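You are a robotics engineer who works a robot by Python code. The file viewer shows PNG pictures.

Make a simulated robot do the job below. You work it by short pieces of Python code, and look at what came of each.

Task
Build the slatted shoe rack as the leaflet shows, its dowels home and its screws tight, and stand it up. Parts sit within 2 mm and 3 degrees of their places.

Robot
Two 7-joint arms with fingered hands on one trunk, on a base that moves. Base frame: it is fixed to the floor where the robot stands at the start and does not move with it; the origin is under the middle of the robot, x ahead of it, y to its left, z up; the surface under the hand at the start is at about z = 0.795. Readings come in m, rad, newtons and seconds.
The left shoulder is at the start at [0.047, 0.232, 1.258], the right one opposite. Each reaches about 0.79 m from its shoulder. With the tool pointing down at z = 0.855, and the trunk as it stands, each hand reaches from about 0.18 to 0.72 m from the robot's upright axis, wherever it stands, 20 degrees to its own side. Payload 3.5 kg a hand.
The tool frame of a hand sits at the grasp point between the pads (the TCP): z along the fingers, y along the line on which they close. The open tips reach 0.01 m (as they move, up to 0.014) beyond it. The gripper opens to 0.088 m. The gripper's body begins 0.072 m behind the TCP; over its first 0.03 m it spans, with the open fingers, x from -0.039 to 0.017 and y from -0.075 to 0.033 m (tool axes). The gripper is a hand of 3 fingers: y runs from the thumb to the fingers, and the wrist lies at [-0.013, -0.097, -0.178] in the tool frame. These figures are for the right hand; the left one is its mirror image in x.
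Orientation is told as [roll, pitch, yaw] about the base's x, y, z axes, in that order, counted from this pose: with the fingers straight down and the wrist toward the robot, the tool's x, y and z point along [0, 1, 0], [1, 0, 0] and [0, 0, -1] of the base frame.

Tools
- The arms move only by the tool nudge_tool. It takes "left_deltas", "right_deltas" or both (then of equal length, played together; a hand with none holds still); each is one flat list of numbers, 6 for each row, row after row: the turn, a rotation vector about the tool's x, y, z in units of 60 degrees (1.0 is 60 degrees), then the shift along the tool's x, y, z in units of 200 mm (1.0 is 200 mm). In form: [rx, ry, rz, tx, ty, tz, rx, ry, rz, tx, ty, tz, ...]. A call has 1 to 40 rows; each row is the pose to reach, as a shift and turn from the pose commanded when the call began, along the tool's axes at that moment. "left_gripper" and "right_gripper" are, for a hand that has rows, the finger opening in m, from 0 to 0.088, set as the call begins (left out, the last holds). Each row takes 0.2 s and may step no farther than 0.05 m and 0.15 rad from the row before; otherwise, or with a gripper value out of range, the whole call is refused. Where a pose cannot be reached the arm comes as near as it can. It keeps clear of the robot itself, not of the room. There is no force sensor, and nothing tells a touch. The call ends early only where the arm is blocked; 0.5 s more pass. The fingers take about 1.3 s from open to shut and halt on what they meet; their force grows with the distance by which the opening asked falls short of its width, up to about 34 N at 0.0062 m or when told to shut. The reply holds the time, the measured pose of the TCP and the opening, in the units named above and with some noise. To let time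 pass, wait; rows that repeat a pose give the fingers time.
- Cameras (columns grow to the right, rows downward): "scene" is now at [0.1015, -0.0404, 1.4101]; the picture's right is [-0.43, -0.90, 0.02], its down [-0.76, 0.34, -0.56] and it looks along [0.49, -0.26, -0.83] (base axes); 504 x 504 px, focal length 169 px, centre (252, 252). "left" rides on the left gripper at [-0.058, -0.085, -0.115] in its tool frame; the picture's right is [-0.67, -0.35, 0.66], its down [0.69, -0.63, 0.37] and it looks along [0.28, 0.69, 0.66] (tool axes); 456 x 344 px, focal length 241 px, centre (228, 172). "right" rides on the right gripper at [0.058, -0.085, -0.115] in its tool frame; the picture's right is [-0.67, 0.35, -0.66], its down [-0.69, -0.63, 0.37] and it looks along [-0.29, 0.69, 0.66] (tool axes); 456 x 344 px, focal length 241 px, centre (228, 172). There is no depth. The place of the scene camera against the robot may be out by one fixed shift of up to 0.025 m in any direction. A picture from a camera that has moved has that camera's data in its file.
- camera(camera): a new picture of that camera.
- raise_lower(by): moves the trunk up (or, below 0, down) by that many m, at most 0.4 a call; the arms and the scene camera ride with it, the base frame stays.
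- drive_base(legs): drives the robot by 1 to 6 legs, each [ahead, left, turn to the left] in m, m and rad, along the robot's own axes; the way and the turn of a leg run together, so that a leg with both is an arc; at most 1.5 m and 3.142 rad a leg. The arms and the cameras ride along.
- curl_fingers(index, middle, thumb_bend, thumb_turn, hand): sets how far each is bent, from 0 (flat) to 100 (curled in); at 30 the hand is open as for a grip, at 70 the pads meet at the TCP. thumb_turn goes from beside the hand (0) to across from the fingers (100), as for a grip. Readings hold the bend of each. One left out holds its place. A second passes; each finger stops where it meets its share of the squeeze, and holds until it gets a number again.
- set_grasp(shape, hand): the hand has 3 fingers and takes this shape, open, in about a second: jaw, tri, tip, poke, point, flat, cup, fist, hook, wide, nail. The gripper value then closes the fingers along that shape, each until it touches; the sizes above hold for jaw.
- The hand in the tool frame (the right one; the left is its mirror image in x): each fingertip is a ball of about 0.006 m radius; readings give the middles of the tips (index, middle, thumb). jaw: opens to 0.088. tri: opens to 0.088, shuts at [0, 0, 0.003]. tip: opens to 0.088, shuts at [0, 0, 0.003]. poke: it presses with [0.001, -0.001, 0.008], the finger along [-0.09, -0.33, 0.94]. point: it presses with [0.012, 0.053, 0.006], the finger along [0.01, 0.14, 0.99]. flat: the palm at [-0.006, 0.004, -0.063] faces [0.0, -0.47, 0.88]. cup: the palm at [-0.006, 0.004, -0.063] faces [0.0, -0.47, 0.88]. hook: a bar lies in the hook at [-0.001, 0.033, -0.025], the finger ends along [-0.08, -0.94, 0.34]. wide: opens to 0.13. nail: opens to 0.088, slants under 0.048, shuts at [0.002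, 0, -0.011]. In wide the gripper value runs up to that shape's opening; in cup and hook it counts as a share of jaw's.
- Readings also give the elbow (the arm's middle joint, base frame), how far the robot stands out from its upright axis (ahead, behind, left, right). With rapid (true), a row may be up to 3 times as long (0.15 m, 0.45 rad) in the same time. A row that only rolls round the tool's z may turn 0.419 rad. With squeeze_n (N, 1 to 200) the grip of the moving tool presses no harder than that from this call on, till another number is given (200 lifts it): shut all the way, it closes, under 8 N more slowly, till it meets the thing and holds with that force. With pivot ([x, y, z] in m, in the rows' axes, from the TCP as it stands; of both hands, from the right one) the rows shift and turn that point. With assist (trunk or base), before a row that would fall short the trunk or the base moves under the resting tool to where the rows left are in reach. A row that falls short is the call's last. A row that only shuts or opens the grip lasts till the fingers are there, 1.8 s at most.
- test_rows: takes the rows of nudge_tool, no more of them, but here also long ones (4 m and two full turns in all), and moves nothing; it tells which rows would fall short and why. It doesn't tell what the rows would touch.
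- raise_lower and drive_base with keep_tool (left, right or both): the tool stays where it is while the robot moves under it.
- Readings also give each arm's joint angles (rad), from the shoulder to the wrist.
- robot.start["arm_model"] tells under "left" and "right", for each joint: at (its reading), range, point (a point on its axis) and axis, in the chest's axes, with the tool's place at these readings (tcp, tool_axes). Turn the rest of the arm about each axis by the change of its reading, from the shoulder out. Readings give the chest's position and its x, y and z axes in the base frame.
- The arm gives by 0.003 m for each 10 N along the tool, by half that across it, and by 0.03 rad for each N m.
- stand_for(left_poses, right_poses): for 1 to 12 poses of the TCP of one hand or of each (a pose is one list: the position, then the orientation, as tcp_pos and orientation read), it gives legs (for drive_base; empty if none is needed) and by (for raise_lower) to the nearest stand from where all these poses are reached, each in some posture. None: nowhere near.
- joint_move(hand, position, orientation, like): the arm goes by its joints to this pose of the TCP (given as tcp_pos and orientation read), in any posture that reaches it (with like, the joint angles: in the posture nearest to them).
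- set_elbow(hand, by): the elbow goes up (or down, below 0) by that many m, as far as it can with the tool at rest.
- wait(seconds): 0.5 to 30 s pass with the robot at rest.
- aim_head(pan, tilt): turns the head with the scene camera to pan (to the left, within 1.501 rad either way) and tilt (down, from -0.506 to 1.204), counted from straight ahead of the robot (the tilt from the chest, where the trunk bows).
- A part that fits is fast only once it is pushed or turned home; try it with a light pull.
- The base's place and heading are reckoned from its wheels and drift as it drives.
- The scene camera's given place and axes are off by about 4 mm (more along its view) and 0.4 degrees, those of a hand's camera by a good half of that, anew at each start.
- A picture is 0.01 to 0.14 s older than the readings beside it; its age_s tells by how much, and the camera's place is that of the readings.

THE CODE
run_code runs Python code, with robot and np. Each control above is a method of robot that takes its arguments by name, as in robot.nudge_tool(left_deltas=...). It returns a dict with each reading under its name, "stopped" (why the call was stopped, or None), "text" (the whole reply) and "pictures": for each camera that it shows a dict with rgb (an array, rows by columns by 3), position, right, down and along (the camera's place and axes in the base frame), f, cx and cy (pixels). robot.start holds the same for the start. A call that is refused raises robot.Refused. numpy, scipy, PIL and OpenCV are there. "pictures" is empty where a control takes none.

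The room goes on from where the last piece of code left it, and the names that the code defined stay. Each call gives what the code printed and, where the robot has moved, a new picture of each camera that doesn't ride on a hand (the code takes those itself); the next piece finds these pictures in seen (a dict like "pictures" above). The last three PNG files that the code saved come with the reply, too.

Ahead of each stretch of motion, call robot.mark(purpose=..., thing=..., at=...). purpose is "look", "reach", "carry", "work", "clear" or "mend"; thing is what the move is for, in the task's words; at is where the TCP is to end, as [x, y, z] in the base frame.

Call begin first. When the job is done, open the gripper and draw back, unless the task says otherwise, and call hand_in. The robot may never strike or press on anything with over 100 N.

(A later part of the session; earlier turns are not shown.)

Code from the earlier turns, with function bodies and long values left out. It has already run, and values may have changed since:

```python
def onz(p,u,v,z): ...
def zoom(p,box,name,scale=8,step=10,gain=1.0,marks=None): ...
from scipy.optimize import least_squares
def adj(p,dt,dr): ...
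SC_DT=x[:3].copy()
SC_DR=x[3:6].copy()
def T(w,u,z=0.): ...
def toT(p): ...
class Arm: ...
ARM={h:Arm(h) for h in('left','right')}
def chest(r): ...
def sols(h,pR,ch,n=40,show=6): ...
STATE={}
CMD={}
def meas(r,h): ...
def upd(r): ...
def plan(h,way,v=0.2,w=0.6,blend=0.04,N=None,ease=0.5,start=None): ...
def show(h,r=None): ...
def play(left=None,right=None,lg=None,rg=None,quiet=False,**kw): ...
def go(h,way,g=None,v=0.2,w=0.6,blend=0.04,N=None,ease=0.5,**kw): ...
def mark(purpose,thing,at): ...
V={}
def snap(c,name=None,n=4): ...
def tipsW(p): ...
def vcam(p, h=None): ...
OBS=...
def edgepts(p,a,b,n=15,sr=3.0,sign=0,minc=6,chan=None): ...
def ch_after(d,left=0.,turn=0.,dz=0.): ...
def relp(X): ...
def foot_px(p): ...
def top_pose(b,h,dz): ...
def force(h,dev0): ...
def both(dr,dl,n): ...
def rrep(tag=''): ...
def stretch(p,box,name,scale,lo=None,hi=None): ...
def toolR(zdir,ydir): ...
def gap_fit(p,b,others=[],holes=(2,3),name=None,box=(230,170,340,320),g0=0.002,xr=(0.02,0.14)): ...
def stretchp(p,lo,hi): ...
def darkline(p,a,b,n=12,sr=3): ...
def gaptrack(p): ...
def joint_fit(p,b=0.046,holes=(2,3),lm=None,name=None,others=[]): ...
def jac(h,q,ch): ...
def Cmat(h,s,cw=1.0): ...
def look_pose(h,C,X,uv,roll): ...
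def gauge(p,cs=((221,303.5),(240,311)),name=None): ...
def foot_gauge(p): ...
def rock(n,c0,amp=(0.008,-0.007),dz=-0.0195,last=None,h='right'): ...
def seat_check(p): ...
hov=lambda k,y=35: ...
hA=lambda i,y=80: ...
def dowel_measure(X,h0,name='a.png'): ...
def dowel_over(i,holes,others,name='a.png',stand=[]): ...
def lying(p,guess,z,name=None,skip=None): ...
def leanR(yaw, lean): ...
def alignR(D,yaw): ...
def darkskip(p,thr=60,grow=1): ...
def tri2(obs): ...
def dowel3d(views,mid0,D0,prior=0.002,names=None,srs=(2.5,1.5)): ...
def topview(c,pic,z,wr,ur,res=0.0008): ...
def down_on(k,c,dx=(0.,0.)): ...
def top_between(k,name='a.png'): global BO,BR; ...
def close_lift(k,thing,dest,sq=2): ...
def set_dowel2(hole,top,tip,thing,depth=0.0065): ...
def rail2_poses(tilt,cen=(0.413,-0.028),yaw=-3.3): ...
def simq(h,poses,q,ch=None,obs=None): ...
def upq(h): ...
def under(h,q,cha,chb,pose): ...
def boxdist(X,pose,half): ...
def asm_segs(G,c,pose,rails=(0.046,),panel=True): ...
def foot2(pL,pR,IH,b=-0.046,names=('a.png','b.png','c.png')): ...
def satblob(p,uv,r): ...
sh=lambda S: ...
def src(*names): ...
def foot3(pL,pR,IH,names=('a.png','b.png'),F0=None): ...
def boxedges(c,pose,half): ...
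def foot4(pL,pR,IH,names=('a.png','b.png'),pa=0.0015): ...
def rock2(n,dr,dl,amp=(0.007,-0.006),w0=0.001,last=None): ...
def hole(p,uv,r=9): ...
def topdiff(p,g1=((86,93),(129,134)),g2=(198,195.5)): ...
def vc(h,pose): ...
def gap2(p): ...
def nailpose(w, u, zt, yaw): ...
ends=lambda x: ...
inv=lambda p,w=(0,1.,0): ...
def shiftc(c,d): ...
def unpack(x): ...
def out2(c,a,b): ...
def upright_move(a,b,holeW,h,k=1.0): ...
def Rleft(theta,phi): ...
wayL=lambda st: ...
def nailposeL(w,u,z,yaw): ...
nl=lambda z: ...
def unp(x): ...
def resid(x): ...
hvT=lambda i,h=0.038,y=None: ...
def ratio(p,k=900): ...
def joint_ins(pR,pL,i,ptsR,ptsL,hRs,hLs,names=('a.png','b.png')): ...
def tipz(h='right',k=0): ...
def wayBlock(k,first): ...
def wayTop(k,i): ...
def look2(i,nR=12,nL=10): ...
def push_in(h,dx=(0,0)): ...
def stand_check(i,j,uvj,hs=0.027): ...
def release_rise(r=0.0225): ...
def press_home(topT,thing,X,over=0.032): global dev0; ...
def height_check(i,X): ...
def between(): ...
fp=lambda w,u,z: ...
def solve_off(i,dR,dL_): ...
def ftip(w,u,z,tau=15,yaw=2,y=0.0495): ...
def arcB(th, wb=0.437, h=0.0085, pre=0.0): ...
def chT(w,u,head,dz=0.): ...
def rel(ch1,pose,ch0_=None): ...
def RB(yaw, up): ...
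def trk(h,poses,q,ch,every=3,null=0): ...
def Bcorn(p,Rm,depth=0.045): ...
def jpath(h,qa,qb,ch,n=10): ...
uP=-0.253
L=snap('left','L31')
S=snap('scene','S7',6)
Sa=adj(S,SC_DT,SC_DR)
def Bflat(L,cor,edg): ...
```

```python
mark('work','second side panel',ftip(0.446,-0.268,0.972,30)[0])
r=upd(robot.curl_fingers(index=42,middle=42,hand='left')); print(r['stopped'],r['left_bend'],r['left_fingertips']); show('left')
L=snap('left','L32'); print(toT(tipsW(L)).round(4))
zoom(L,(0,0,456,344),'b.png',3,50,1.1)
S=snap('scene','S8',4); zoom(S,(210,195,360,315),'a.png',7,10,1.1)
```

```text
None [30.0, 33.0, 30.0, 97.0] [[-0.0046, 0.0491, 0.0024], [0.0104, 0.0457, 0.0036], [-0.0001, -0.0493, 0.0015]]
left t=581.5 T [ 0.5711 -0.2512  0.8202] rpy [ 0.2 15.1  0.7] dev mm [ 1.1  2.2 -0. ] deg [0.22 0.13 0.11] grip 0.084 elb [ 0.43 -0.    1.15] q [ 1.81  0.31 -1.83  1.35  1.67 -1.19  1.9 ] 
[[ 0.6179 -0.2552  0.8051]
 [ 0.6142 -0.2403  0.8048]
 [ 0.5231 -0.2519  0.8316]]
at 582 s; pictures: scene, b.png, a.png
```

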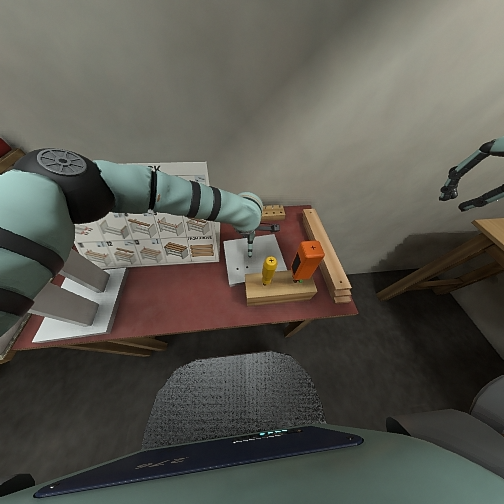

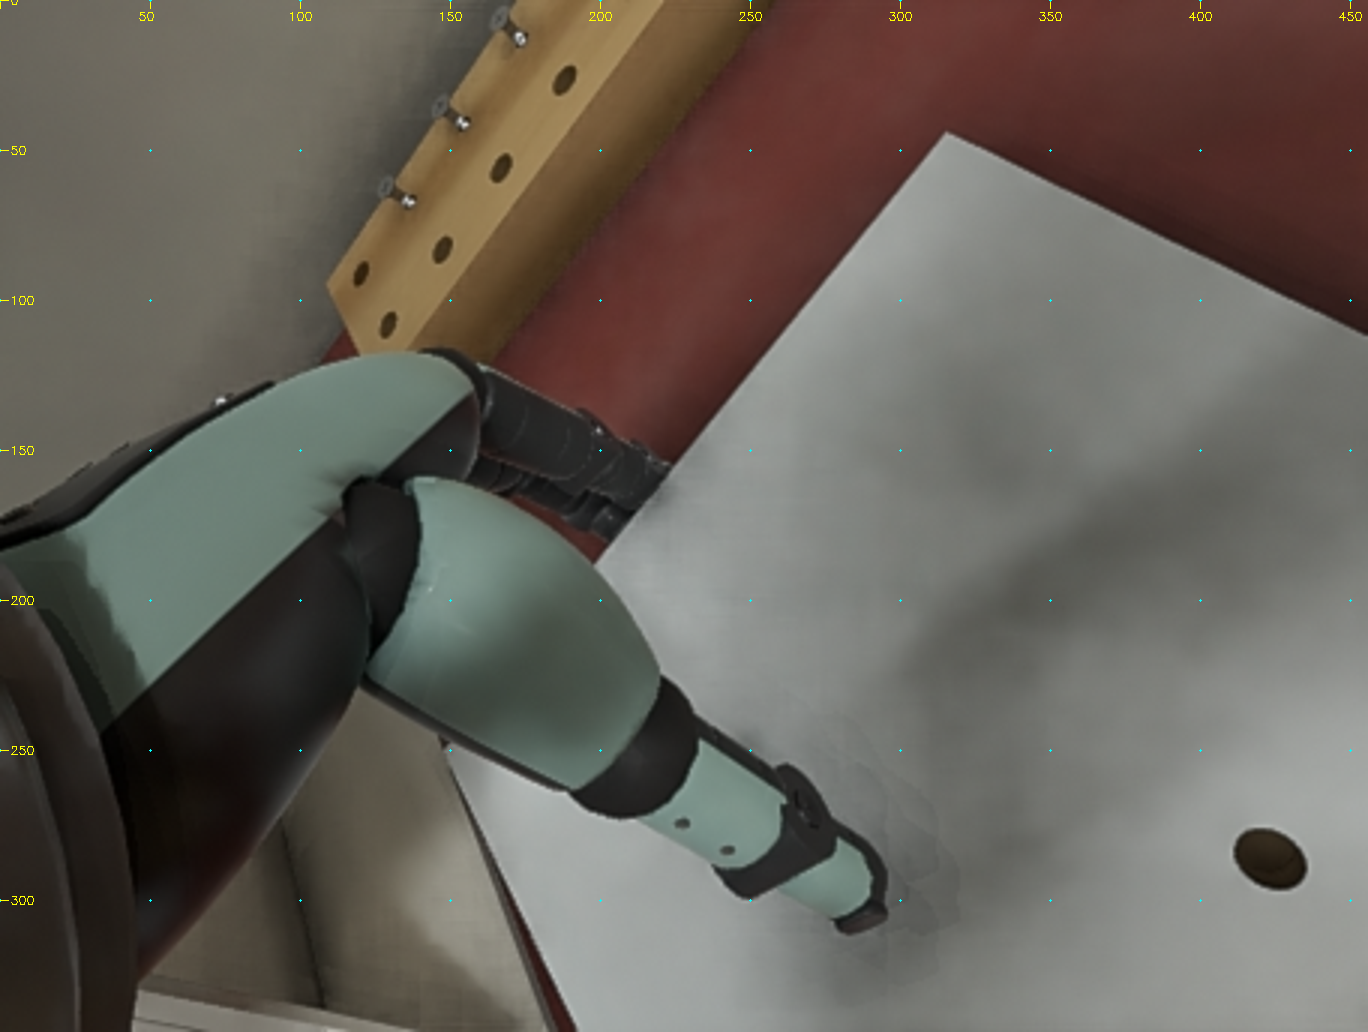

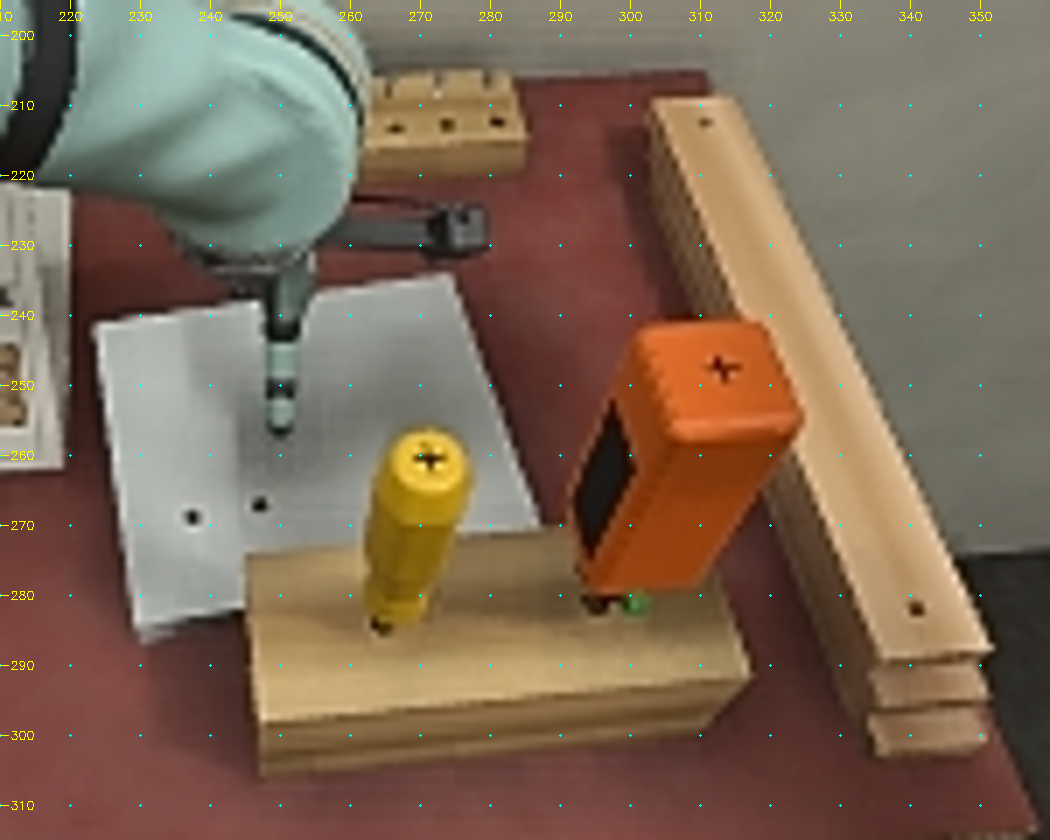

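```python
uP=-0.267
def arcP(th,pre,tau,u=None,y=0.0495): a=arcB(th,wb=0.439,h=0.009,pre=pre); return ftip(a[0],uP if u is None else u,a[1],tau,0.5,y)
P=plan('left',[ftip(0.617,-0.264,0.8045,15,0.5)],v=0.04)
P+=plan('left',[arcP(t,-0.002,15) for t in (3,8,14,20)],v=0.05,start=P[-1],blend=0.01)
r=play(left=P); print(r['left_bend'],r['left_fingertips'])
L=snap('left','L33'); print(toT(tipsW(L)).round(4), arcB(20,0.439,0.009))
zoom(L,(0,0,456,344),'b.png',3,50,1.1)
S=snap('scene','S9',4); zoom(S,(210,195,360,315),'a.png',7,10,1.1)
```

```text
left t=584.2 T [ 0.563  -0.2673  0.8774] rpy [ 0.2 15.1  0.8] dev mm [ 0.   0.1 -1.2] deg [0.17 0.07 0.3 ] grip 0.0825 elb [ 0.43 -0.    1.19] q [ 1.92  0.34 -1.77  1.4   1.79 -1.29  1.92] 
[31.0, 37.0, 30.0, 97.0] [[-0.0033, 0.048, 0.003], [0.0096, 0.0422, 0.0045], [-0.0001, -0.0493, 0.0015]]
[[ 0.6087 -0.2699  0.862 ]
 [ 0.6025 -0.2571  0.8621]
 [ 0.5151 -0.2681  0.8888]] [0.60818041 0.86218469]
at 584 s; pictures: scene, b.png, a.png
```

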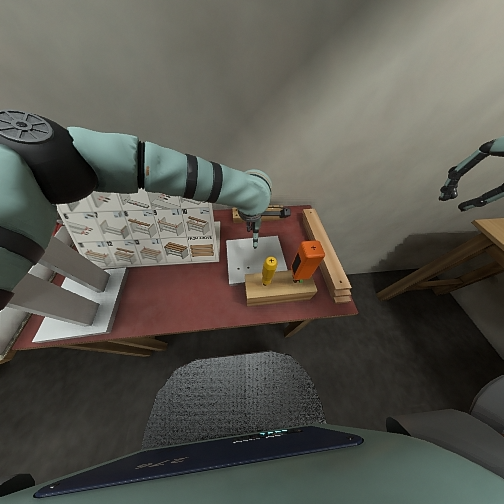

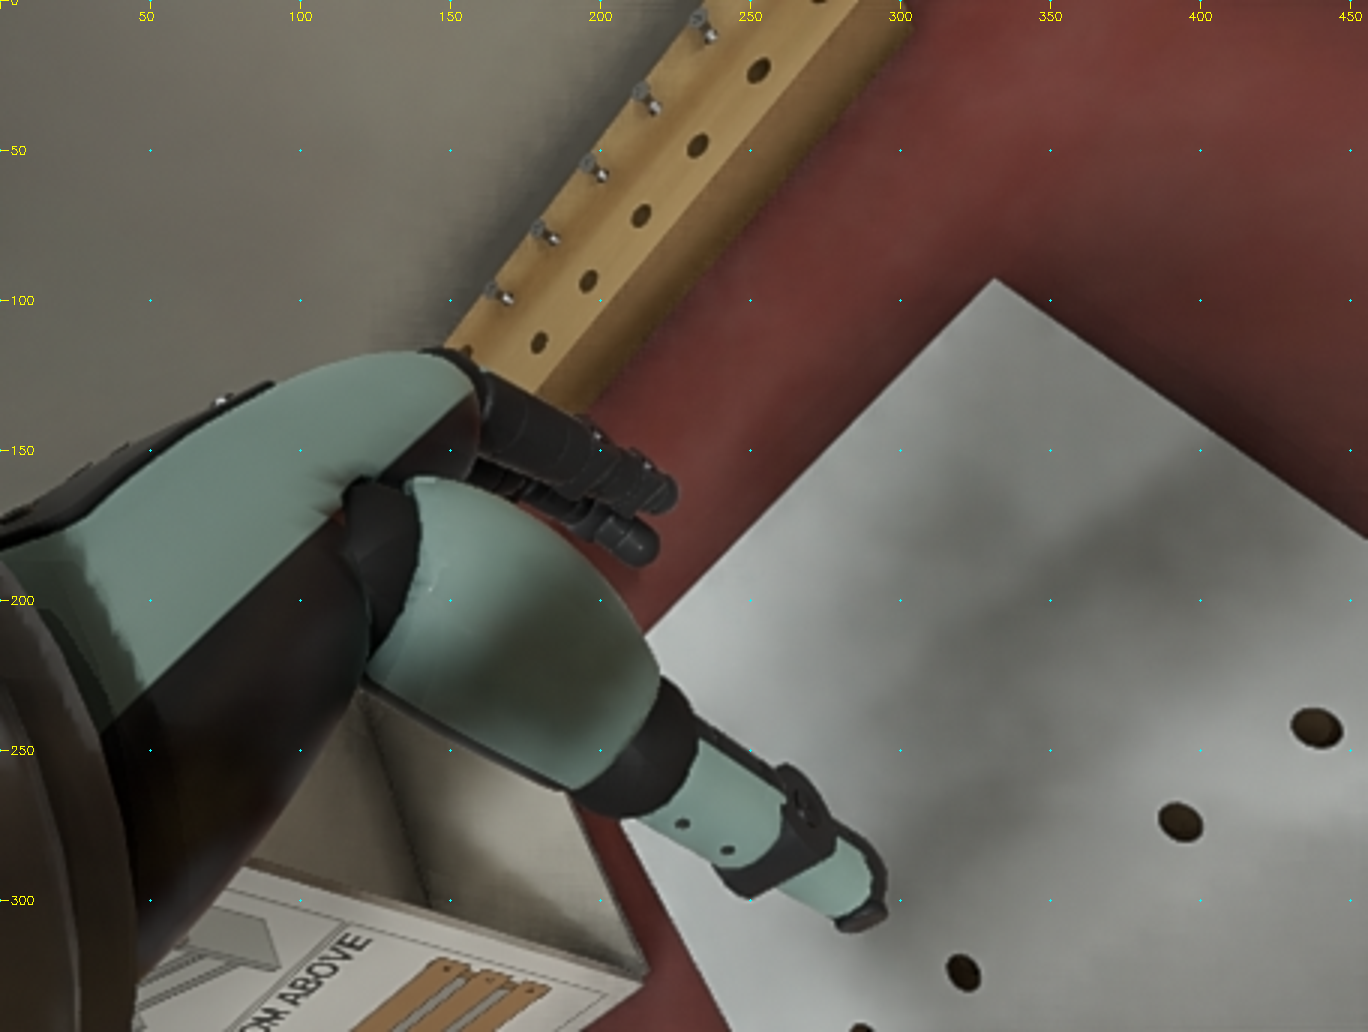

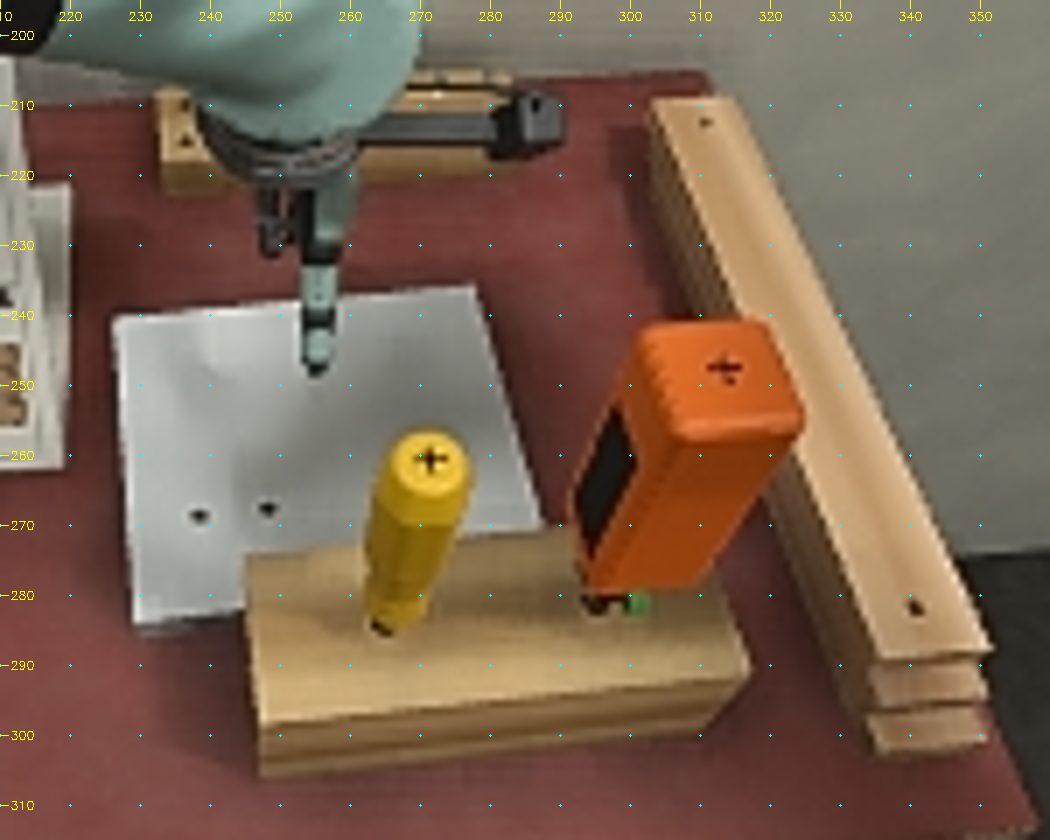

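```python
Bflat(L,(331.7,92.5),(215,212))
mark('mend','second side panel',ftip(0.612,uP,0.8045)[0])
r=go('left',[ftip(0.621,uP,0.835,15,0.5),ftip(0.621,uP,0.8045,15,0.5)],g=0.088,v=0.08,blend=0.015,squeeze_n=200)
d0=toT(meas(STATE,'left')[0]-CMD['left'][0]); print(r['left_fingertips'])
r=go('left',[ftip(0.612,uP,0.8045,15,0.5)],v=0.02); print(r['left_bend'],r['left_fingertips'],(toT(meas(STATE,'left')[0]-CMD['left'][0])-d0).round(4))
L=snap('left','L34'); print(toT(tipsW(L)).round(4))
zoom(L,(0,0,456,344),'b.png',3,50,1.1)
S=snap('scene','S10',4); zoom(S,(210,195,360,315),'a.png',7,10,1.1)
```

```text
corner [ 0.6114 -0.3663  0.8135] edge [ 0.6061 -0.2185  0.8135] yaw 2.04
fl [ 0.6046 -0.1765]
nr [ 0.4415 -0.3724]
nl [ 0.4347 -0.1825]
near at blk corner [ 0.4367 -0.2375]
left t=585.9 T [ 0.5743 -0.2675  0.8197] rpy [ 0.3 15.1  0.8] dev mm [ 0.3 -0.1 -0.5] deg [0.28 0.07 0.27] grip 0.0865 elb [ 0.43 -0.01  1.15] q [ 1.81  0.26 -1.82  1.28  1.7  -1.2   1.88] 
[[-0.0085, 0.049, 0.002], [0.0072, 0.0496, 0.0042], [-0.0001, -0.0493, 0.0015]]
left t=587.4 T [ 0.5636 -0.2679  0.8205] rpy [ 0.2 15.1  0.8] dev mm [-1.4 -0.5  0.3] deg [0.17 0.07 0.3 ] grip 0.0865 elb [ 0.43 -0.02  1.15] q [ 1.82  0.27 -1.82  1.32  1.69 -1.2   1.92] 
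[30.0, 30.0, 33.0, 97.0] [[-0.0086, 0.0498, 0.0017], [0.0078, 0.0501, 0.0039], [-0.0001, -0.0493, 0.0015]] [-0.0017 -0.0005  0.0008]
[[ 0.6113 -0.2758  0.8059]
 [ 0.6108 -0.2594  0.8037]
 [ 0.5156 -0.2687  0.8319]]
at 587 s; pictures: scene, b.png, a.png
```

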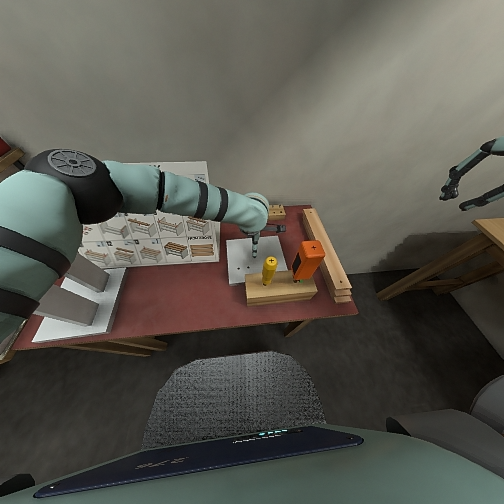

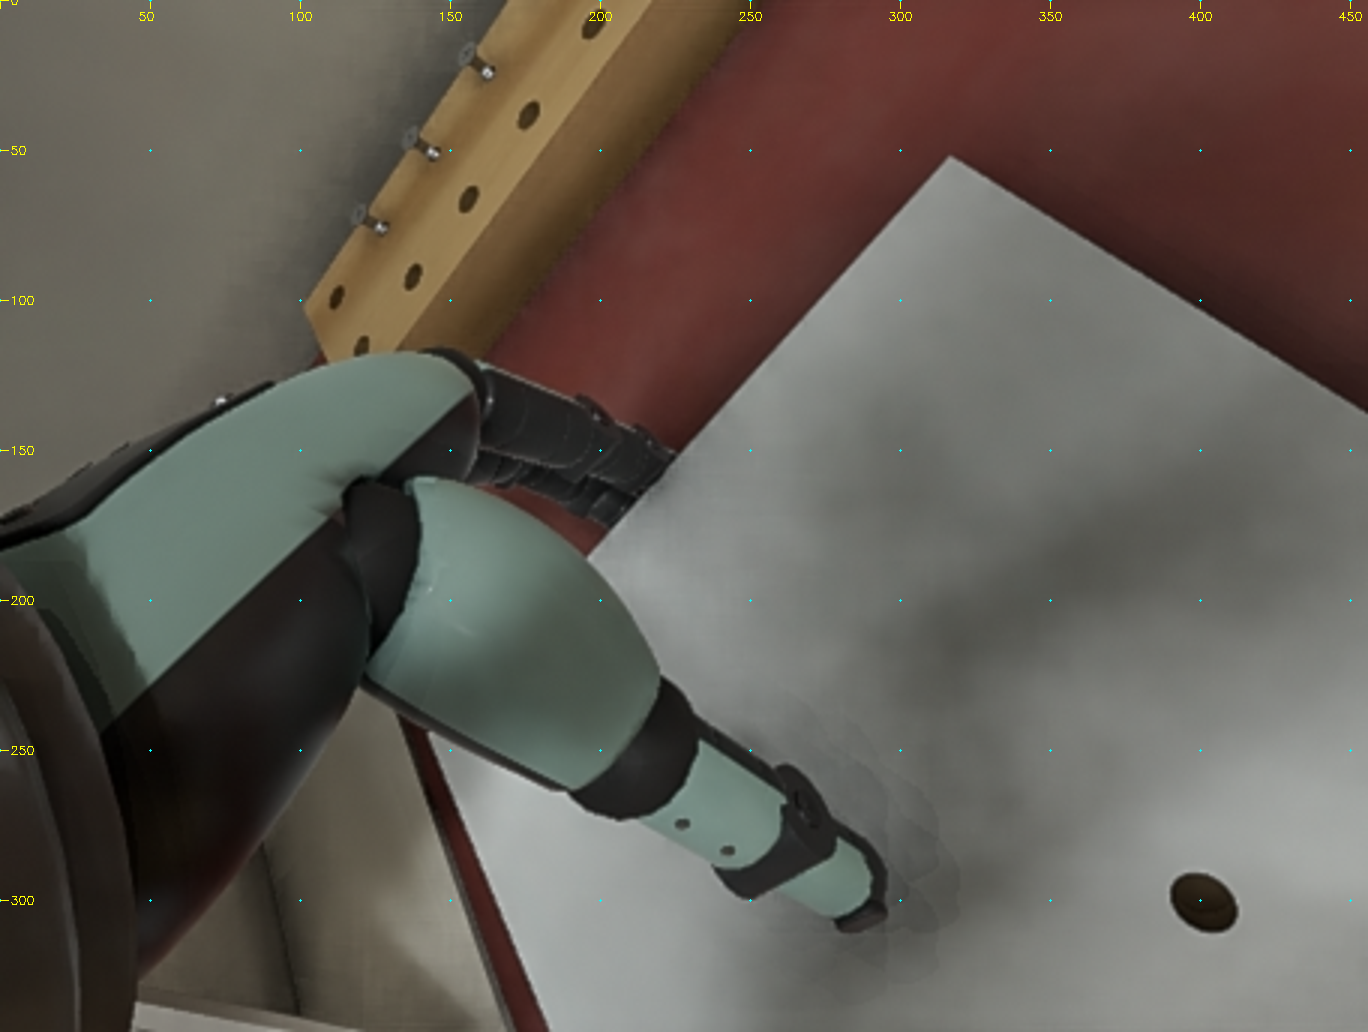

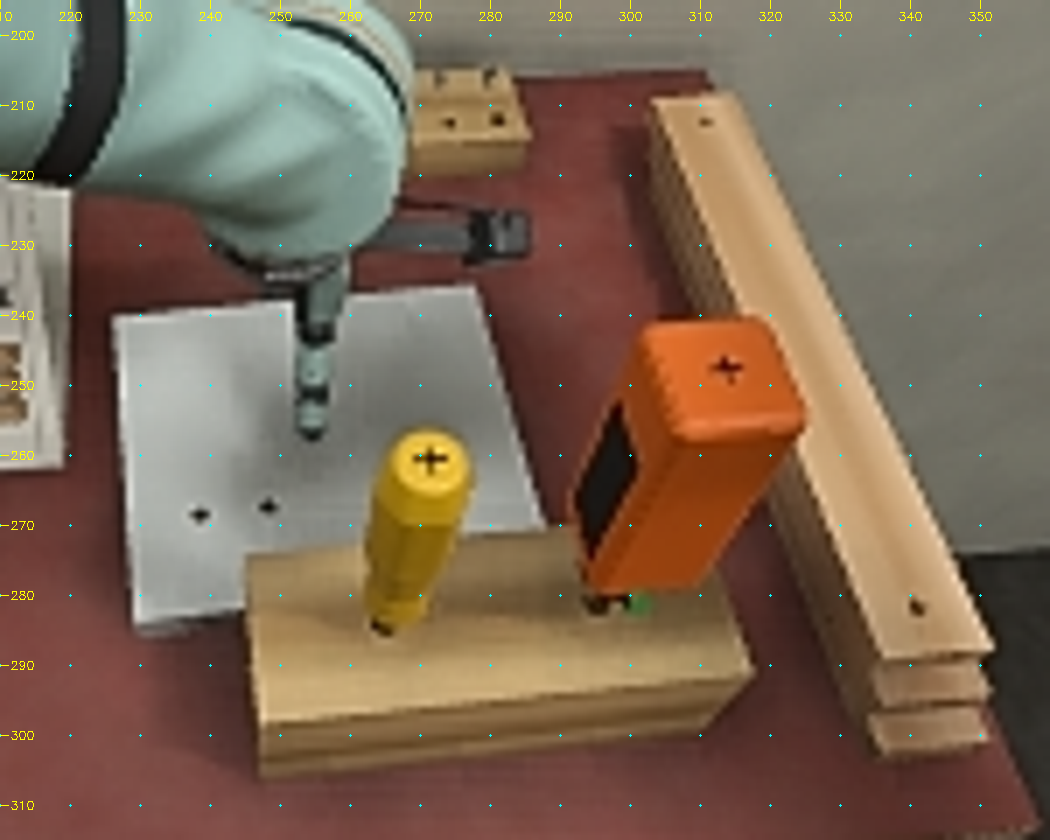

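```python
mark('work','second side panel',ftip(0.446,-0.268,0.972,30)[0])
P=plan('left',[ftip(0.6095,uP,0.8045,15,0.5)],N=2)
P+=plan('left',[arcP(t,0.0055,15) for t in (2,4,7)],v=0.03,start=P[-1],blend=0.005)
r=play(left=P); print(r['left_bend'],r['left_fingertips'])
L=snap('left','L35'); print(toT(tipsW(L)).round(4), arcB(7,0.439,0.009))
zoom(L,(0,0,456,344),'b.png',3,50,1.1)
S=snap('scene','S11',4); zoom(S,(210,195,360,315),'a.png',7,10,1.1)
```

```text
left t=589.5 T [ 0.5622 -0.2683  0.8394] rpy [ 0.2 15.1  0.8] dev mm [-0.2 -0.9 -0.8] deg [0.17 0.07 0.3 ] grip 0.0867 elb [ 0.43 -0.01  1.17] q [ 1.86  0.3  -1.81  1.36  1.72 -1.23  1.93] 
[30.0, 30.0, 30.0, 97.0] [[-0.0068, 0.049, 0.0018], [0.0078, 0.0501, 0.0039], [-0.0001, -0.0493, 0.0015]]
[[ 0.6092 -0.2745  0.8249]
 [ 0.6095 -0.2598  0.8226]
 [ 0.5142 -0.2691  0.8508]] [0.61487428 0.82515435]
at 589 s; pictures: scene, b.png, a.png
```

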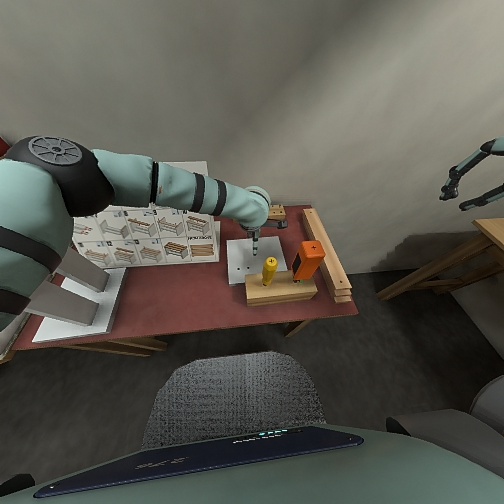

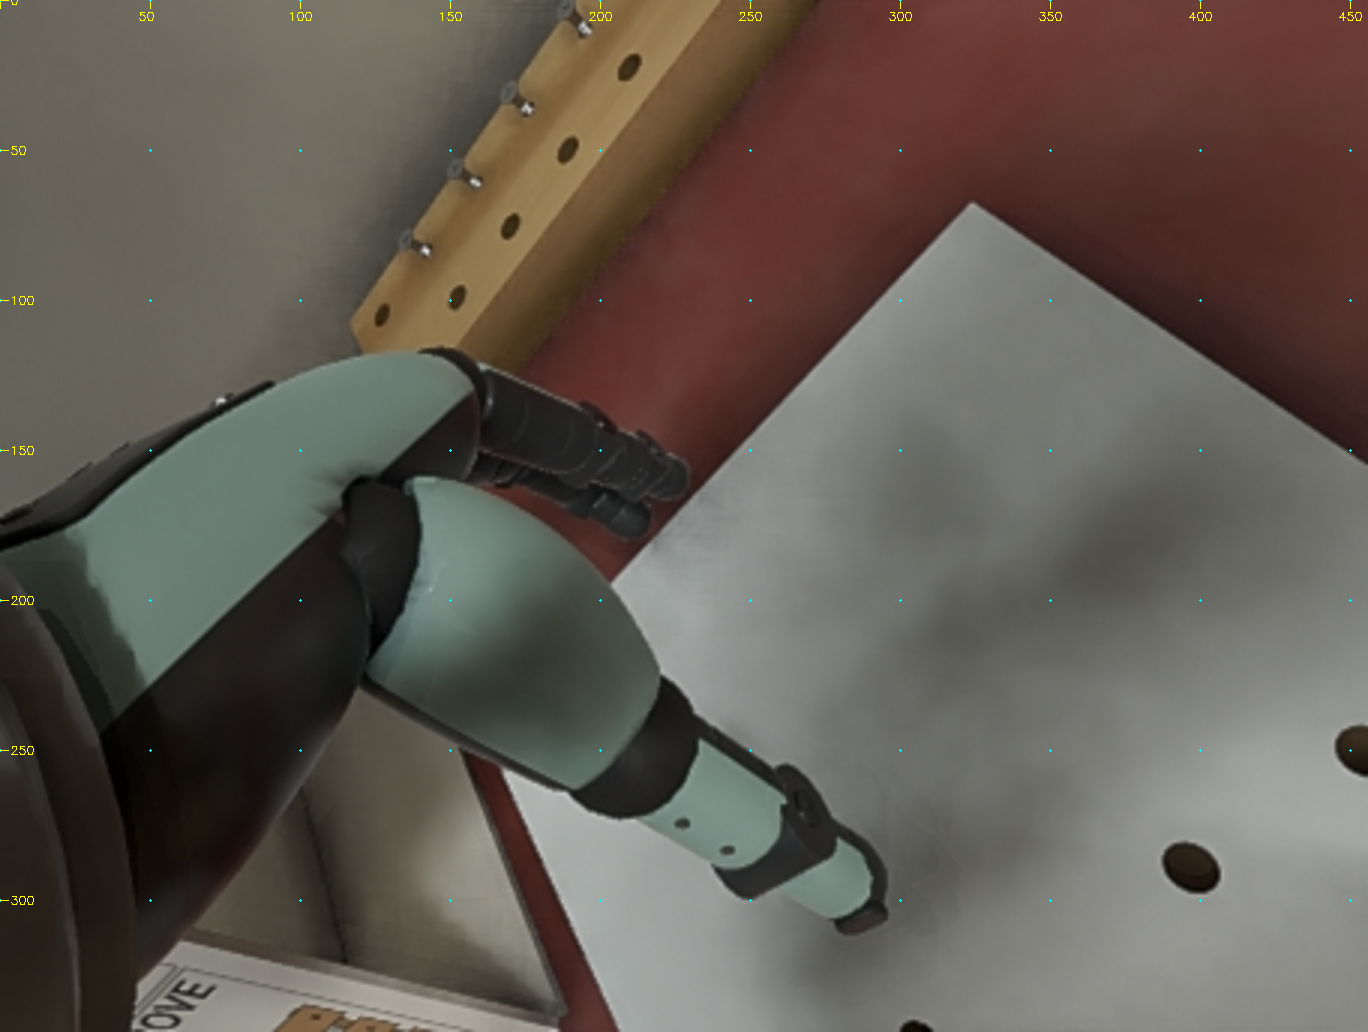

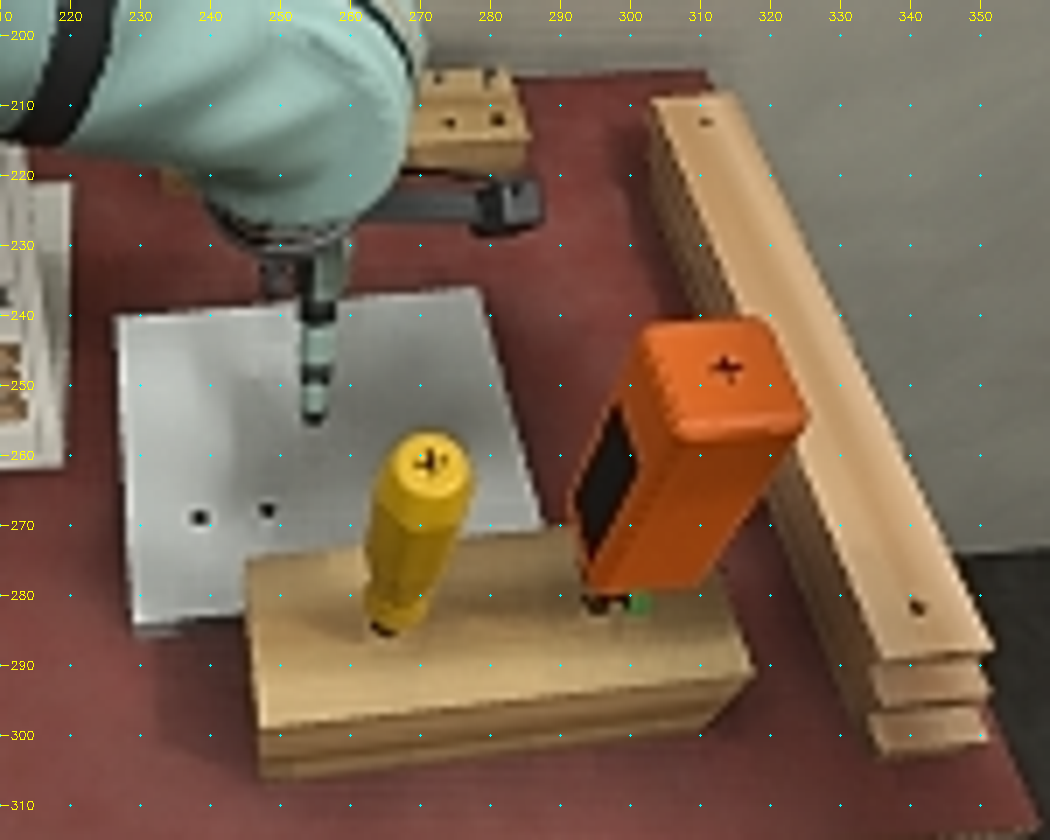

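```python
Sa=adj(S,SC_DT,SC_DR)
for nm,uv,z in [('blk far-left',(245,275),0.858),('blk near-left',(247.3,299),0.858),('blk near-right',(317.7,291),0.858),('foot nl',(247.5,306.3),0.7955)]: print(nm,toT(onz(Sa,*uv,z)).round(4))
Bflat(L,(324,67.5),(204,193.5))
qR=np.array(STATE['right_joint angles']); obs3={k:OBS[k] for k in('yellow','orange')}
obs3['slats']=(T(0.39,-0.517,0.815),T(0.72,-0.517,0.815),0.03)
for yaw in (45,60,75):
  for up in (25,40,55):
    Rs=RB(yaw,up); tgt=(T(0.353,-0.275,0.828),Rs); pre=(T(0.335,-0.31,0.87),Rs)
    way=[(T(0.33,-0.52,1.0),RB((yaw+11)/2,up/2)),pre,tgt]
    q,w_,el=simq('right',plan('right',way),qR,obs=obs3); print(yaw,up,q.round(2),el,{k:v for k,v in w_.items() if k!='leaf'})
```

```text
blk far-left [ 0.4349 -0.2301  0.858 ]
blk near-left [ 0.3643 -0.2304  0.858 ]
blk near-right [ 0.3676 -0.4237  0.858 ]
foot nl [ 0.3642 -0.2308  0.7955]
corner [ 0.6086 -0.3682  0.8135] edge [ 0.6059 -0.2401  0.8135] yaw 1.22
fl [ 0.6046 -0.1783]
nr [ 0.4387 -0.3719]
nl [ 0.4346 -0.1819]
near at blk corner [ 0.4358 -0.2369]
45 25 [ 0.17  0.99 -0.88  2.49  2.84  0.88 -2.65] [ 0.14 -0.67  0.94] {'e': 0.269, 'm': 0.02, 'yellow': 0.006, 'orange': 0.007, 'slats': 0.105, 'body': 0.045}
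45 40 [ 1.33  0.93 -2.37  2.45  1.57  1.63 -1.56] [ 0.37 -0.61  1.07] {'e': 0.183, 'm': 0.02, 'yellow': 0.012, 'orange': 0.016, 'slats': 0.108, 'body': 0.022}
45 55 [ 1.27  0.81 -2.45  2.28  1.14  1.95 -1.6 ] [ 0.37 -0.58  1.04] {'e': 0.466, 'm': 0.02, 'yellow': 0.02, 'orange': 0.025, 'slats': 0.079, 'body': 0.01}
60 25 [ 1.61  1.03 -2.4   2.48 -0.59 -1.04  2.37] [ 0.38 -0.61  1.15] {'e': 0.149, 'm': 0.02, 'yellow': 0.008, 'orange': 0.009, 'slats': 0.109, 'body': 0.071}
60 40 [ 2.46  2.47 -2.55  2.49  2.32  0.09 -1.76] [ 0.04 -0.71  1.12] {'e': 0.446, 'm': 0.02, 'yellow': 0.011, 'orange': 0.016, 'slats': 0.087, 'body': 0.056}
60 55 [ 2.59  2.55 -2.55  2.49  2.84 -0.16 -2.4 ] [ 0.04 -0.7   1.09] {'e': 0.488, 'm': 0.02, 'yellow': 0.017, 'orange': 0.02, 'slats': 0.067, 'body': 0.049}
75 25 [ 1.29  1.27 -1.92  2.39  2.17  0.32 -1.33] [ 0.31 -0.67  1.12] {'e': 0.079, 'm': 0.02, 'yellow': 0.006, 'orange': 0.001, 'slats': 0.09, 'body': 0.103}
75 40 [ 2.67  2.31 -2.55  2.49  2.84 -0.11 -2.17] [ 0.09 -0.72  1.14] {'e': 0.467, 'm': 0.02, 'yellow': 0.011, 'orange': 0.004, 'slats': 0.049, 'body': 0.096}
75 55 [ 2.63  2.51 -2.55  2.49  2.84 -0.41 -2.31] [ 0.05 -0.71  1.09] {'e': 0.486, 'm': 0.02, 'yellow': 0.013, 'orange': 0.001, 'slats': 0.017, 'body': 0.091}
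at 589 s; pictures: none, as the robot has not moved
```

```python
qL=np.array(STATE['left_joint angles'])
for back in (0.06,0.09):
  chb=ch_after(-back); st=rel(chb,CMD['right'])
  q,e=ARM['left'].ik(*ftip(0.62,uP,0.8045,15,0.5),chb,qL); print('back',back,'left',q.round(2),e)
  for yaw in (15,30,45,60):
    for up in (15,25,40):
      Rs=RB(yaw,up); tgt=(T(0.353,-0.275,0.828),Rs); pre=(T(0.335,-0.29,0.88),Rs)
      way=[(T(0.33,-0.42,1.06),RB((yaw+11)/2,up/2)),pre,tgt]
      q,w_,el=simq('right',plan('right',way,start=st),qR,chb,obs=obs3); print(yaw,up,q.round(2),el,{k:v for k,v in w_.items() if k not in('leaf','slats')})
```

```text
back 0.06 left [ 1.73  0.16 -1.74  0.89  1.78 -1.2   1.55] 6.320365504323436e-05
15 15 [ 1.76  0.64 -2.22  2.47  0.69 -1.88  2.98] [ 0.37 -0.49  1.16] {'e': 0.233, 'm': 0.02, 'yellow': -0.005, 'orange': 0.009, 'body': 0.062}
15 25 [ 1.53  0.68 -2.16  2.46  0.58 -2.18  2.98] [ 0.36 -0.52  1.09] {'e': 0.343, 'm': 0.02, 'yellow': 0.001, 'orange': 0.014, 'body': 0.049}
15 40 [ 1.29  0.68 -2.14  2.38  0.31 -2.42  2.98] [ 0.33 -0.54  1.03] {'e': 0.483, 'm': 0.02, 'yellow': 0.013, 'orange': 0.022, 'body': 0.037}
30 15 [ 1.96  0.58 -2.49  2.46  0.31 -1.58  2.98] [ 0.37 -0.46  1.21] {'e': 0.204, 'm': 0.02, 'yellow': -0.002, 'orange': 0.011, 'body': 0.079}
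30 25 [ 1.77  0.64 -2.46  2.46  0.22 -1.84  2.98] [ 0.37 -0.49  1.16] {'e': 0.263, 'm': 0.02, 'yellow': 0.003, 'orange': 0.016, 'body': 0.073}
30 40 [ 1.48  0.74 -2.36  2.38 -0.07 -2.04  2.89] [ 0.34 -0.55  1.08] {'e': 0.327, 'm': 0.02, 'yellow': 0.012, 'orange': 0.022, 'body': 0.054}
45 15 [ 1.85  0.85 -2.41  2.43 -0.06 -1.15  2.52] [ 0.35 -0.54  1.2 ] {'e': 0.159, 'm': 0.02, 'yellow': 0.003, 'orange': 0.013, 'body': 0.094}
45 25 [ 1.73  0.88 -2.42  2.41 -0.26 -1.33  2.62] [ 0.34 -0.56  1.16] {'e': 0.193, 'm': 0.02, 'yellow': 0.006, 'orange': 0.017, 'body': 0.091}
45 40 [ 1.5   0.92 -2.38  2.33 -0.56 -1.51  2.71] [ 0.33 -0.59  1.11] {'e': 0.223, 'm': 0.02, 'yellow': 0.012, 'orange': 0.023, 'body': 0.073}
60 15 [ 1.62  1.11 -2.12  2.36 -0.19 -0.62  1.94] [ 0.3  -0.62  1.16] {'e': 0.109, 'm': 0.02, 'yellow': 0.003, 'orange': 0.017, 'body': 0.115}
60 25 [ 1.58  1.12 -2.2   2.33 -0.65 -0.73  2.33] [ 0.3  -0.63  1.15] {'e': 0.127, 'm': 0.02, 'yellow': 0.008, 'orange': 0.019, 'body': 0.117}
60 40 [ 1.51  1.05 -2.32  2.23 -1.02 -1.07  2.75] [ 0.31 -0.62  1.13] {'e': 0.14, 'm': 0.02, 'yellow': 0.011, 'orange': 0.019, 'body': 0.105}
back 0.09 left [ 1.69  0.04 -1.69  0.58  1.83 -1.21  1.33] 0.00019191169378145653
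15 15 [ 1.88  0.62 -2.3   2.4   0.64 -1.69  2.98] [ 0.34 -0.47  1.19] {'e': 0.15, 'm': 0.02, 'yellow': -0.005, 'orange': 0.009, 'body': 0.089}
15 25 [ 1.65  0.67 -2.21  2.4   0.54 -2.    2.98] [ 0.33 -0.51  1.13] {'e': 0.2, 'm': 0.02, 'yellow': 0.001, 'orange': 0.014, 'body': 0.075}
15 40 [ 1.38  0.69 -2.16  2.33  0.3  -2.28  2.98] [ 0.31 -0.54  1.06] {'e': 0.264, 'm': 0.02, 'yellow': 0.013, 'orange': 0.022, 'body': 0.062}
30 15 [ 1.93  0.69 -2.42  2.39  0.25 -1.4   2.81] [ 0.33 -0.49  1.21] {'e': 0.128, 'm': 0.02, 'yellow': -0.002, 'orange': 0.011, 'body': 0.108}
30 25 [ 1.81  0.69 -2.44  2.39  0.15 -1.67  2.92] [ 0.33 -0.5   1.17] {'e': 0.169, 'm': 0.02, 'yellow': 0.003, 'orange': 0.016, 'body': 0.101}
30 40 [ 1.55  0.74 -2.38  2.32 -0.07 -1.93  2.92] [ 0.32 -0.54  1.11] {'e': 0.213, 'm': 0.02, 'yellow': 0.012, 'orange': 0.022, 'body': 0.083}
45 15 [ 1.77  0.96 -2.26  2.34 -0.05 -0.96  2.32] [ 0.3  -0.57  1.18] {'e': 0.09, 'm': 0.02, 'yellow': 0.003, 'orange': 0.013, 'body': 0.121}
45 25 [ 1.71  0.94 -2.34  2.33 -0.3  -1.16  2.56] [ 0.3  -0.58  1.17] {'e': 0.119, 'm': 0.02, 'yellow': 0.006, 'orange': 0.017, 'body': 0.118}
45 40 [ 1.53  0.94 -2.33  2.26 -0.59 -1.39  2.73] [ 0.29 -0.59  1.12] {'e': 0.146, 'm': 0.02, 'yellow': 0.012, 'orange': 0.023, 'body': 0.101}
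60 15 [ 1.48  1.15 -1.89  2.26  0.04 -0.48  1.61] [ 0.26 -0.64  1.14] {'e': 0.052, 'm': 0.02, 'yellow': 0.003, 'orange': 0.017, 'body': 0.14}
60 25 [ 1.37  1.19 -1.89  2.25 -0.55 -0.48  2.06] [ 0.25 -0.65  1.12] {'e': 0.065, 'm': 0.02, 'yellow': 0.008, 'orange': 0.019, 'body': 0.14}
60 40 [ 1.47  1.09 -2.2   2.15 -1.1  -0.93  2.78] [ 0.27 -0.63  1.12] {'e': 0.086, 'm': 0.02, 'yellow': 0.011, 'orange': 0.019, 'body': 0.132}
at 589 s; pictures: none, as the robot has not moved
```

```python
chn=chest(STATE)
for yaw,up in ((70,30),(85,35),(70,45)):
    print(yaw,up); sols('right',(T(0.353,-0.275,0.828),RB(yaw,up)),chn,n=25,show=4)
for back in (0,0.05):
  chb=ch_after(-back); st=rel(chb,CMD['right'])
  for yaw,up in ((60,25),(70,30),(80,30),(70,45),(85,45)):
      Rs=RB(yaw,up); tgt=(T(0.353,-0.275,0.828),Rs); pre=(T(0.335,-0.33,0.85),Rs)
      way=[(T(0.39,-0.58,1.0),RB(yaw*0.7,up*0.5)),(T(0.33,-0.50,0.89),Rs),pre,tgt]
      q,w_,el=simq('right',plan('right',way,start=st),qR,chb,obs=obs3); print(back,yaw,up,q.round(2),el,{k:v for k,v in w_.items() if k not in('leaf',)})
```

```text
70 30
   q [-0.08  0.62 -0.32  2.37 -2.21  1.04  2.12] marg 0.15 elb [ 0.07 -0.6   0.88] wr [ 0.31 -0.44  0.93]
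   q [-0.07  0.66 -0.34  2.37  1.48 -0.99 -0.46] marg 0.15 elb [ 0.08 -0.61  0.88] wr [ 0.31 -0.44  0.93]
   q [ 0.19  1.07 -0.72  2.38  1.21 -0.46 -0.27] marg 0.13 elb [ 0.15 -0.68  0.96] wr [ 0.31 -0.44  0.93]
   q [ 0.52  1.25 -1.12  2.4   0.41 -0.2   0.51] marg 0.12 elb [ 0.21 -0.7   1.02] wr [ 0.31 -0.44  0.93]
85 35
   q [ 0.1   0.82 -0.45  2.21  1.96 -0.96 -0.84] marg 0.31 elb [ 0.13 -0.64  0.91] wr [ 0.35 -0.46  0.92]
   q [ 0.17  0.94 -0.56  2.21 -1.56  0.8   1.8 ] marg 0.30 elb [ 0.15 -0.66  0.93] wr [ 0.35 -0.46  0.92]
   q [ 0.6   1.24 -1.13  2.23 -0.78  0.33  1.41] marg 0.28 elb [ 0.23 -0.69  1.03] wr [ 0.35 -0.46  0.92]
   q [ 1.    1.29 -1.61  2.23  0.35  0.28  0.37] marg 0.28 elb [ 0.28 -0.69  1.08] wr [ 0.35 -0.46  0.92]
70 45
   q [-0.2   0.5  -0.24  2.23  1.89 -0.99 -0.97] marg 0.28 elb [ 0.03 -0.57  0.87] wr [ 0.3  -0.46  0.89]
   q [-0.04  0.89 -0.53  2.24 -1.33  0.49  1.63] marg 0.27 elb [ 0.09 -0.66  0.92] wr [ 0.3  -0.46  0.89]
   q [ 0.2   1.13 -0.87  2.25 -0.32  0.21  0.87] marg 0.26 elb [ 0.15 -0.69  0.98] wr [ 0.3  -0.46  0.89]
   q [ 0.44  1.23 -1.17  2.26  0.7   0.28 -0.14] marg 0.25 elb [ 0.2  -0.7   1.01] wr [ 0.3  -0.46  0.89]
0 60 25 [ 1.61  1.03 -2.4   2.48  1.99  1.04 -1.34] [ 0.38 -0.61  1.15] {'e': 0.254, 'm': 0.02, 'yellow': 0.008, 'orange': 0.013, 'slats': 0.054, 'body': 0.071}
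0 70 30 [ 0.77  1.3  -1.41  2.4   2.56  0.22 -1.81] [ 0.25 -0.7   1.05] {'e': 0.263, 'm': 0.02, 'yellow': 0.01, 'orange': 0.006, 'slats': 0.054, 'body': 0.089}
0 80 30 [ 0.82  1.29 -1.39  2.32  2.22 -0.06 -1.33] [ 0.26 -0.69  1.06] {'e': 0.209, 'm': 0.02, 'yellow': 0.008, 'orange': -0.006, 'slats': 0.055, 'body': 0.113}
0 70 45 [ 2.58  2.45 -2.55  2.49  2.84 -0.16 -2.24] [ 0.06 -0.71  1.11] {'e': 0.456, 'm': 0.02, 'yellow': 0.012, 'orange': 0.007, 'slats': 0.05, 'body': 0.08}
0 85 45 [ 0.2   1.01 -0.69  2.12  2.48 -0.69 -1.46] [ 0.16 -0.67  0.95] {'e': 0.316, 'm': 0.02, 'yellow': 0.01, 'orange': -0.01, 'slats': 0.014, 'body': 0.121}
0.05 60 25 [ 1.67  1.05 -2.34  2.35  2.03  0.86 -1.14] [ 0.32 -0.61  1.17] {'e': 0.263, 'm': 0.02, 'yellow': 0.008, 'orange': 0.013, 'slats': 0.054, 'body': 0.11}
0.05 70 30 [ 0.95  1.27 -1.48  2.26  2.27  0.14 -1.35] [ 0.23 -0.68  1.07] {'e': 0.238, 'm': 0.02, 'yellow': 0.01, 'orange': 0.006, 'slats': 0.054, 'body': 0.128}
0.05 80 30 [ 0.7   1.2  -1.12  2.16  2.11 -0.3  -1.05] [ 0.2  -0.68  1.03] {'e': 0.223, 'm': 0.02, 'yellow': 0.008, 'orange': -0.006, 'slats': 0.055, 'body': 0.152}
0.05 70 45 [ 2.72  2.46 -2.55  2.49  2.84 -0.13 -2.22] [ 0.02 -0.71  1.1 ] {'e': 0.488, 'm': 0.02, 'yellow': 0.012, 'orange': 0.007, 'slats': 0.05, 'body': 0.12}
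0.05 85 45 [ 0.33  0.95 -0.68  1.97  2.53 -0.77 -1.4 ] [ 0.14 -0.66  0.94] {'e': 0.31, 'm': 0.02, 'yellow': 0.01, 'orange': -0.01, 'slats': 0.014, 'body': 0.161}
at 589 s; pictures: none, as the robot has not moved
```

```python
def faredge(L,a,b):
    c=vcam(L); E=edgepts(L,np.array(a,float),np.array(b,float),n=25,sr=4)
    P=np.array([toT(onz(c,*e,0.8135)) for e in E]); k=np.polyfit(P[:,1],P[:,0],1)
    tips=toT(tipsW(L))[:2]; print('yaw %.2f'%-np.degrees(k[0]),'edge at -0.267: %.4f'%np.polyval(k,-0.267),'tip gaps',(tips[:,0]-np.polyval(k,tips[:,1])).round(4),'z',tips[:,2].round(4))
faredge(V['L31'],(308,50),(235,140)); faredge(V['L32'],(309,52),(235,142)); faredge(V['L33'],(325,99),(220,207)); faredge(V['L34'],(310,59),(232,145)); faredge(V['L35'],(318,74),(236,160))
import scipy.ndimage as ndi
def regshift(A,B,box):
    a=A['rgb'].mean(2)[box[1]:box[3],box[0]:box[2]].astype(np.float32); 
    best=least_squares(lambda d:(ndi.shift(B['rgb'].mean(2),-d[::-1],order=3)[box[1]:box[3],box[0]:box[2]]*1-a-(ndi.shift(B['rgb'].mean(2),-d[::-1],order=3)[box[1]:box[3],box[0]:box[2]]-a).mean()).ravel(),np.array([0.01,0.01]),diff_step=None,x_scale=1)
    return best.x.round(2)
for k in('S7','S8','S9','S10','S11'):
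    print(k,'blk left',regshift(V['S6'],V[k],(240,290,258,310)),'blk right',regshift(V['S6'],V[k],(305,284,322,302)),'slats',regshift(V['S6'],V[k],(330,276,355,306)),'table edge',regshift(V['S6'],V[k],(180,250,222,270)))
```

```text
yaw 5.34 edge at -0.267: 0.6128 tip gaps [0.0054 0.0069] z [0.8038 0.803 ]
yaw 5.46 edge at -0.267: 0.6133 tip gaps [0.0057 0.0034] z [0.8051 0.8048]
yaw 2.05 edge at -0.267: 0.6080 tip gaps [ 0.0006 -0.0051] z [0.862  0.8621]
yaw 2.00 edge at -0.267: 0.6063 tip gaps [0.0047 0.0047] z [0.8059 0.8037]
yaw 1.49 edge at -0.267: 0.6063 tip gaps [0.0027 0.0034] z [0.8249 0.8226]
S7 blk left [-0.3  -0.03] blk right [-0.02 -0.07] slats [ 0.24 -0.16] table edge [-0.5 -0.2]
S8 blk left [-0.29  0.1 ] blk right [ 0.06 -0.  ] slats [ 0.28 -0.09] table edge [-0.53 -0.16]
S9 blk left [-0.16  0.38] blk right [ 0.13 -0.17] slats [ 0.21 -0.2 ] table edge [-0.48 -0.23]
S10 blk left [-0.18  0.34] blk right [ 0.28 -0.23] slats [ 0.43 -0.22] table edge [-0.6 -0.4]
S11 blk left [-0.08  0.75] blk right [ 0.27 -0.27] slats [ 0.39 -0.31] table edge [-0.58 -0.44]
at 589 s; pictures: none, as the robot has not moved
```

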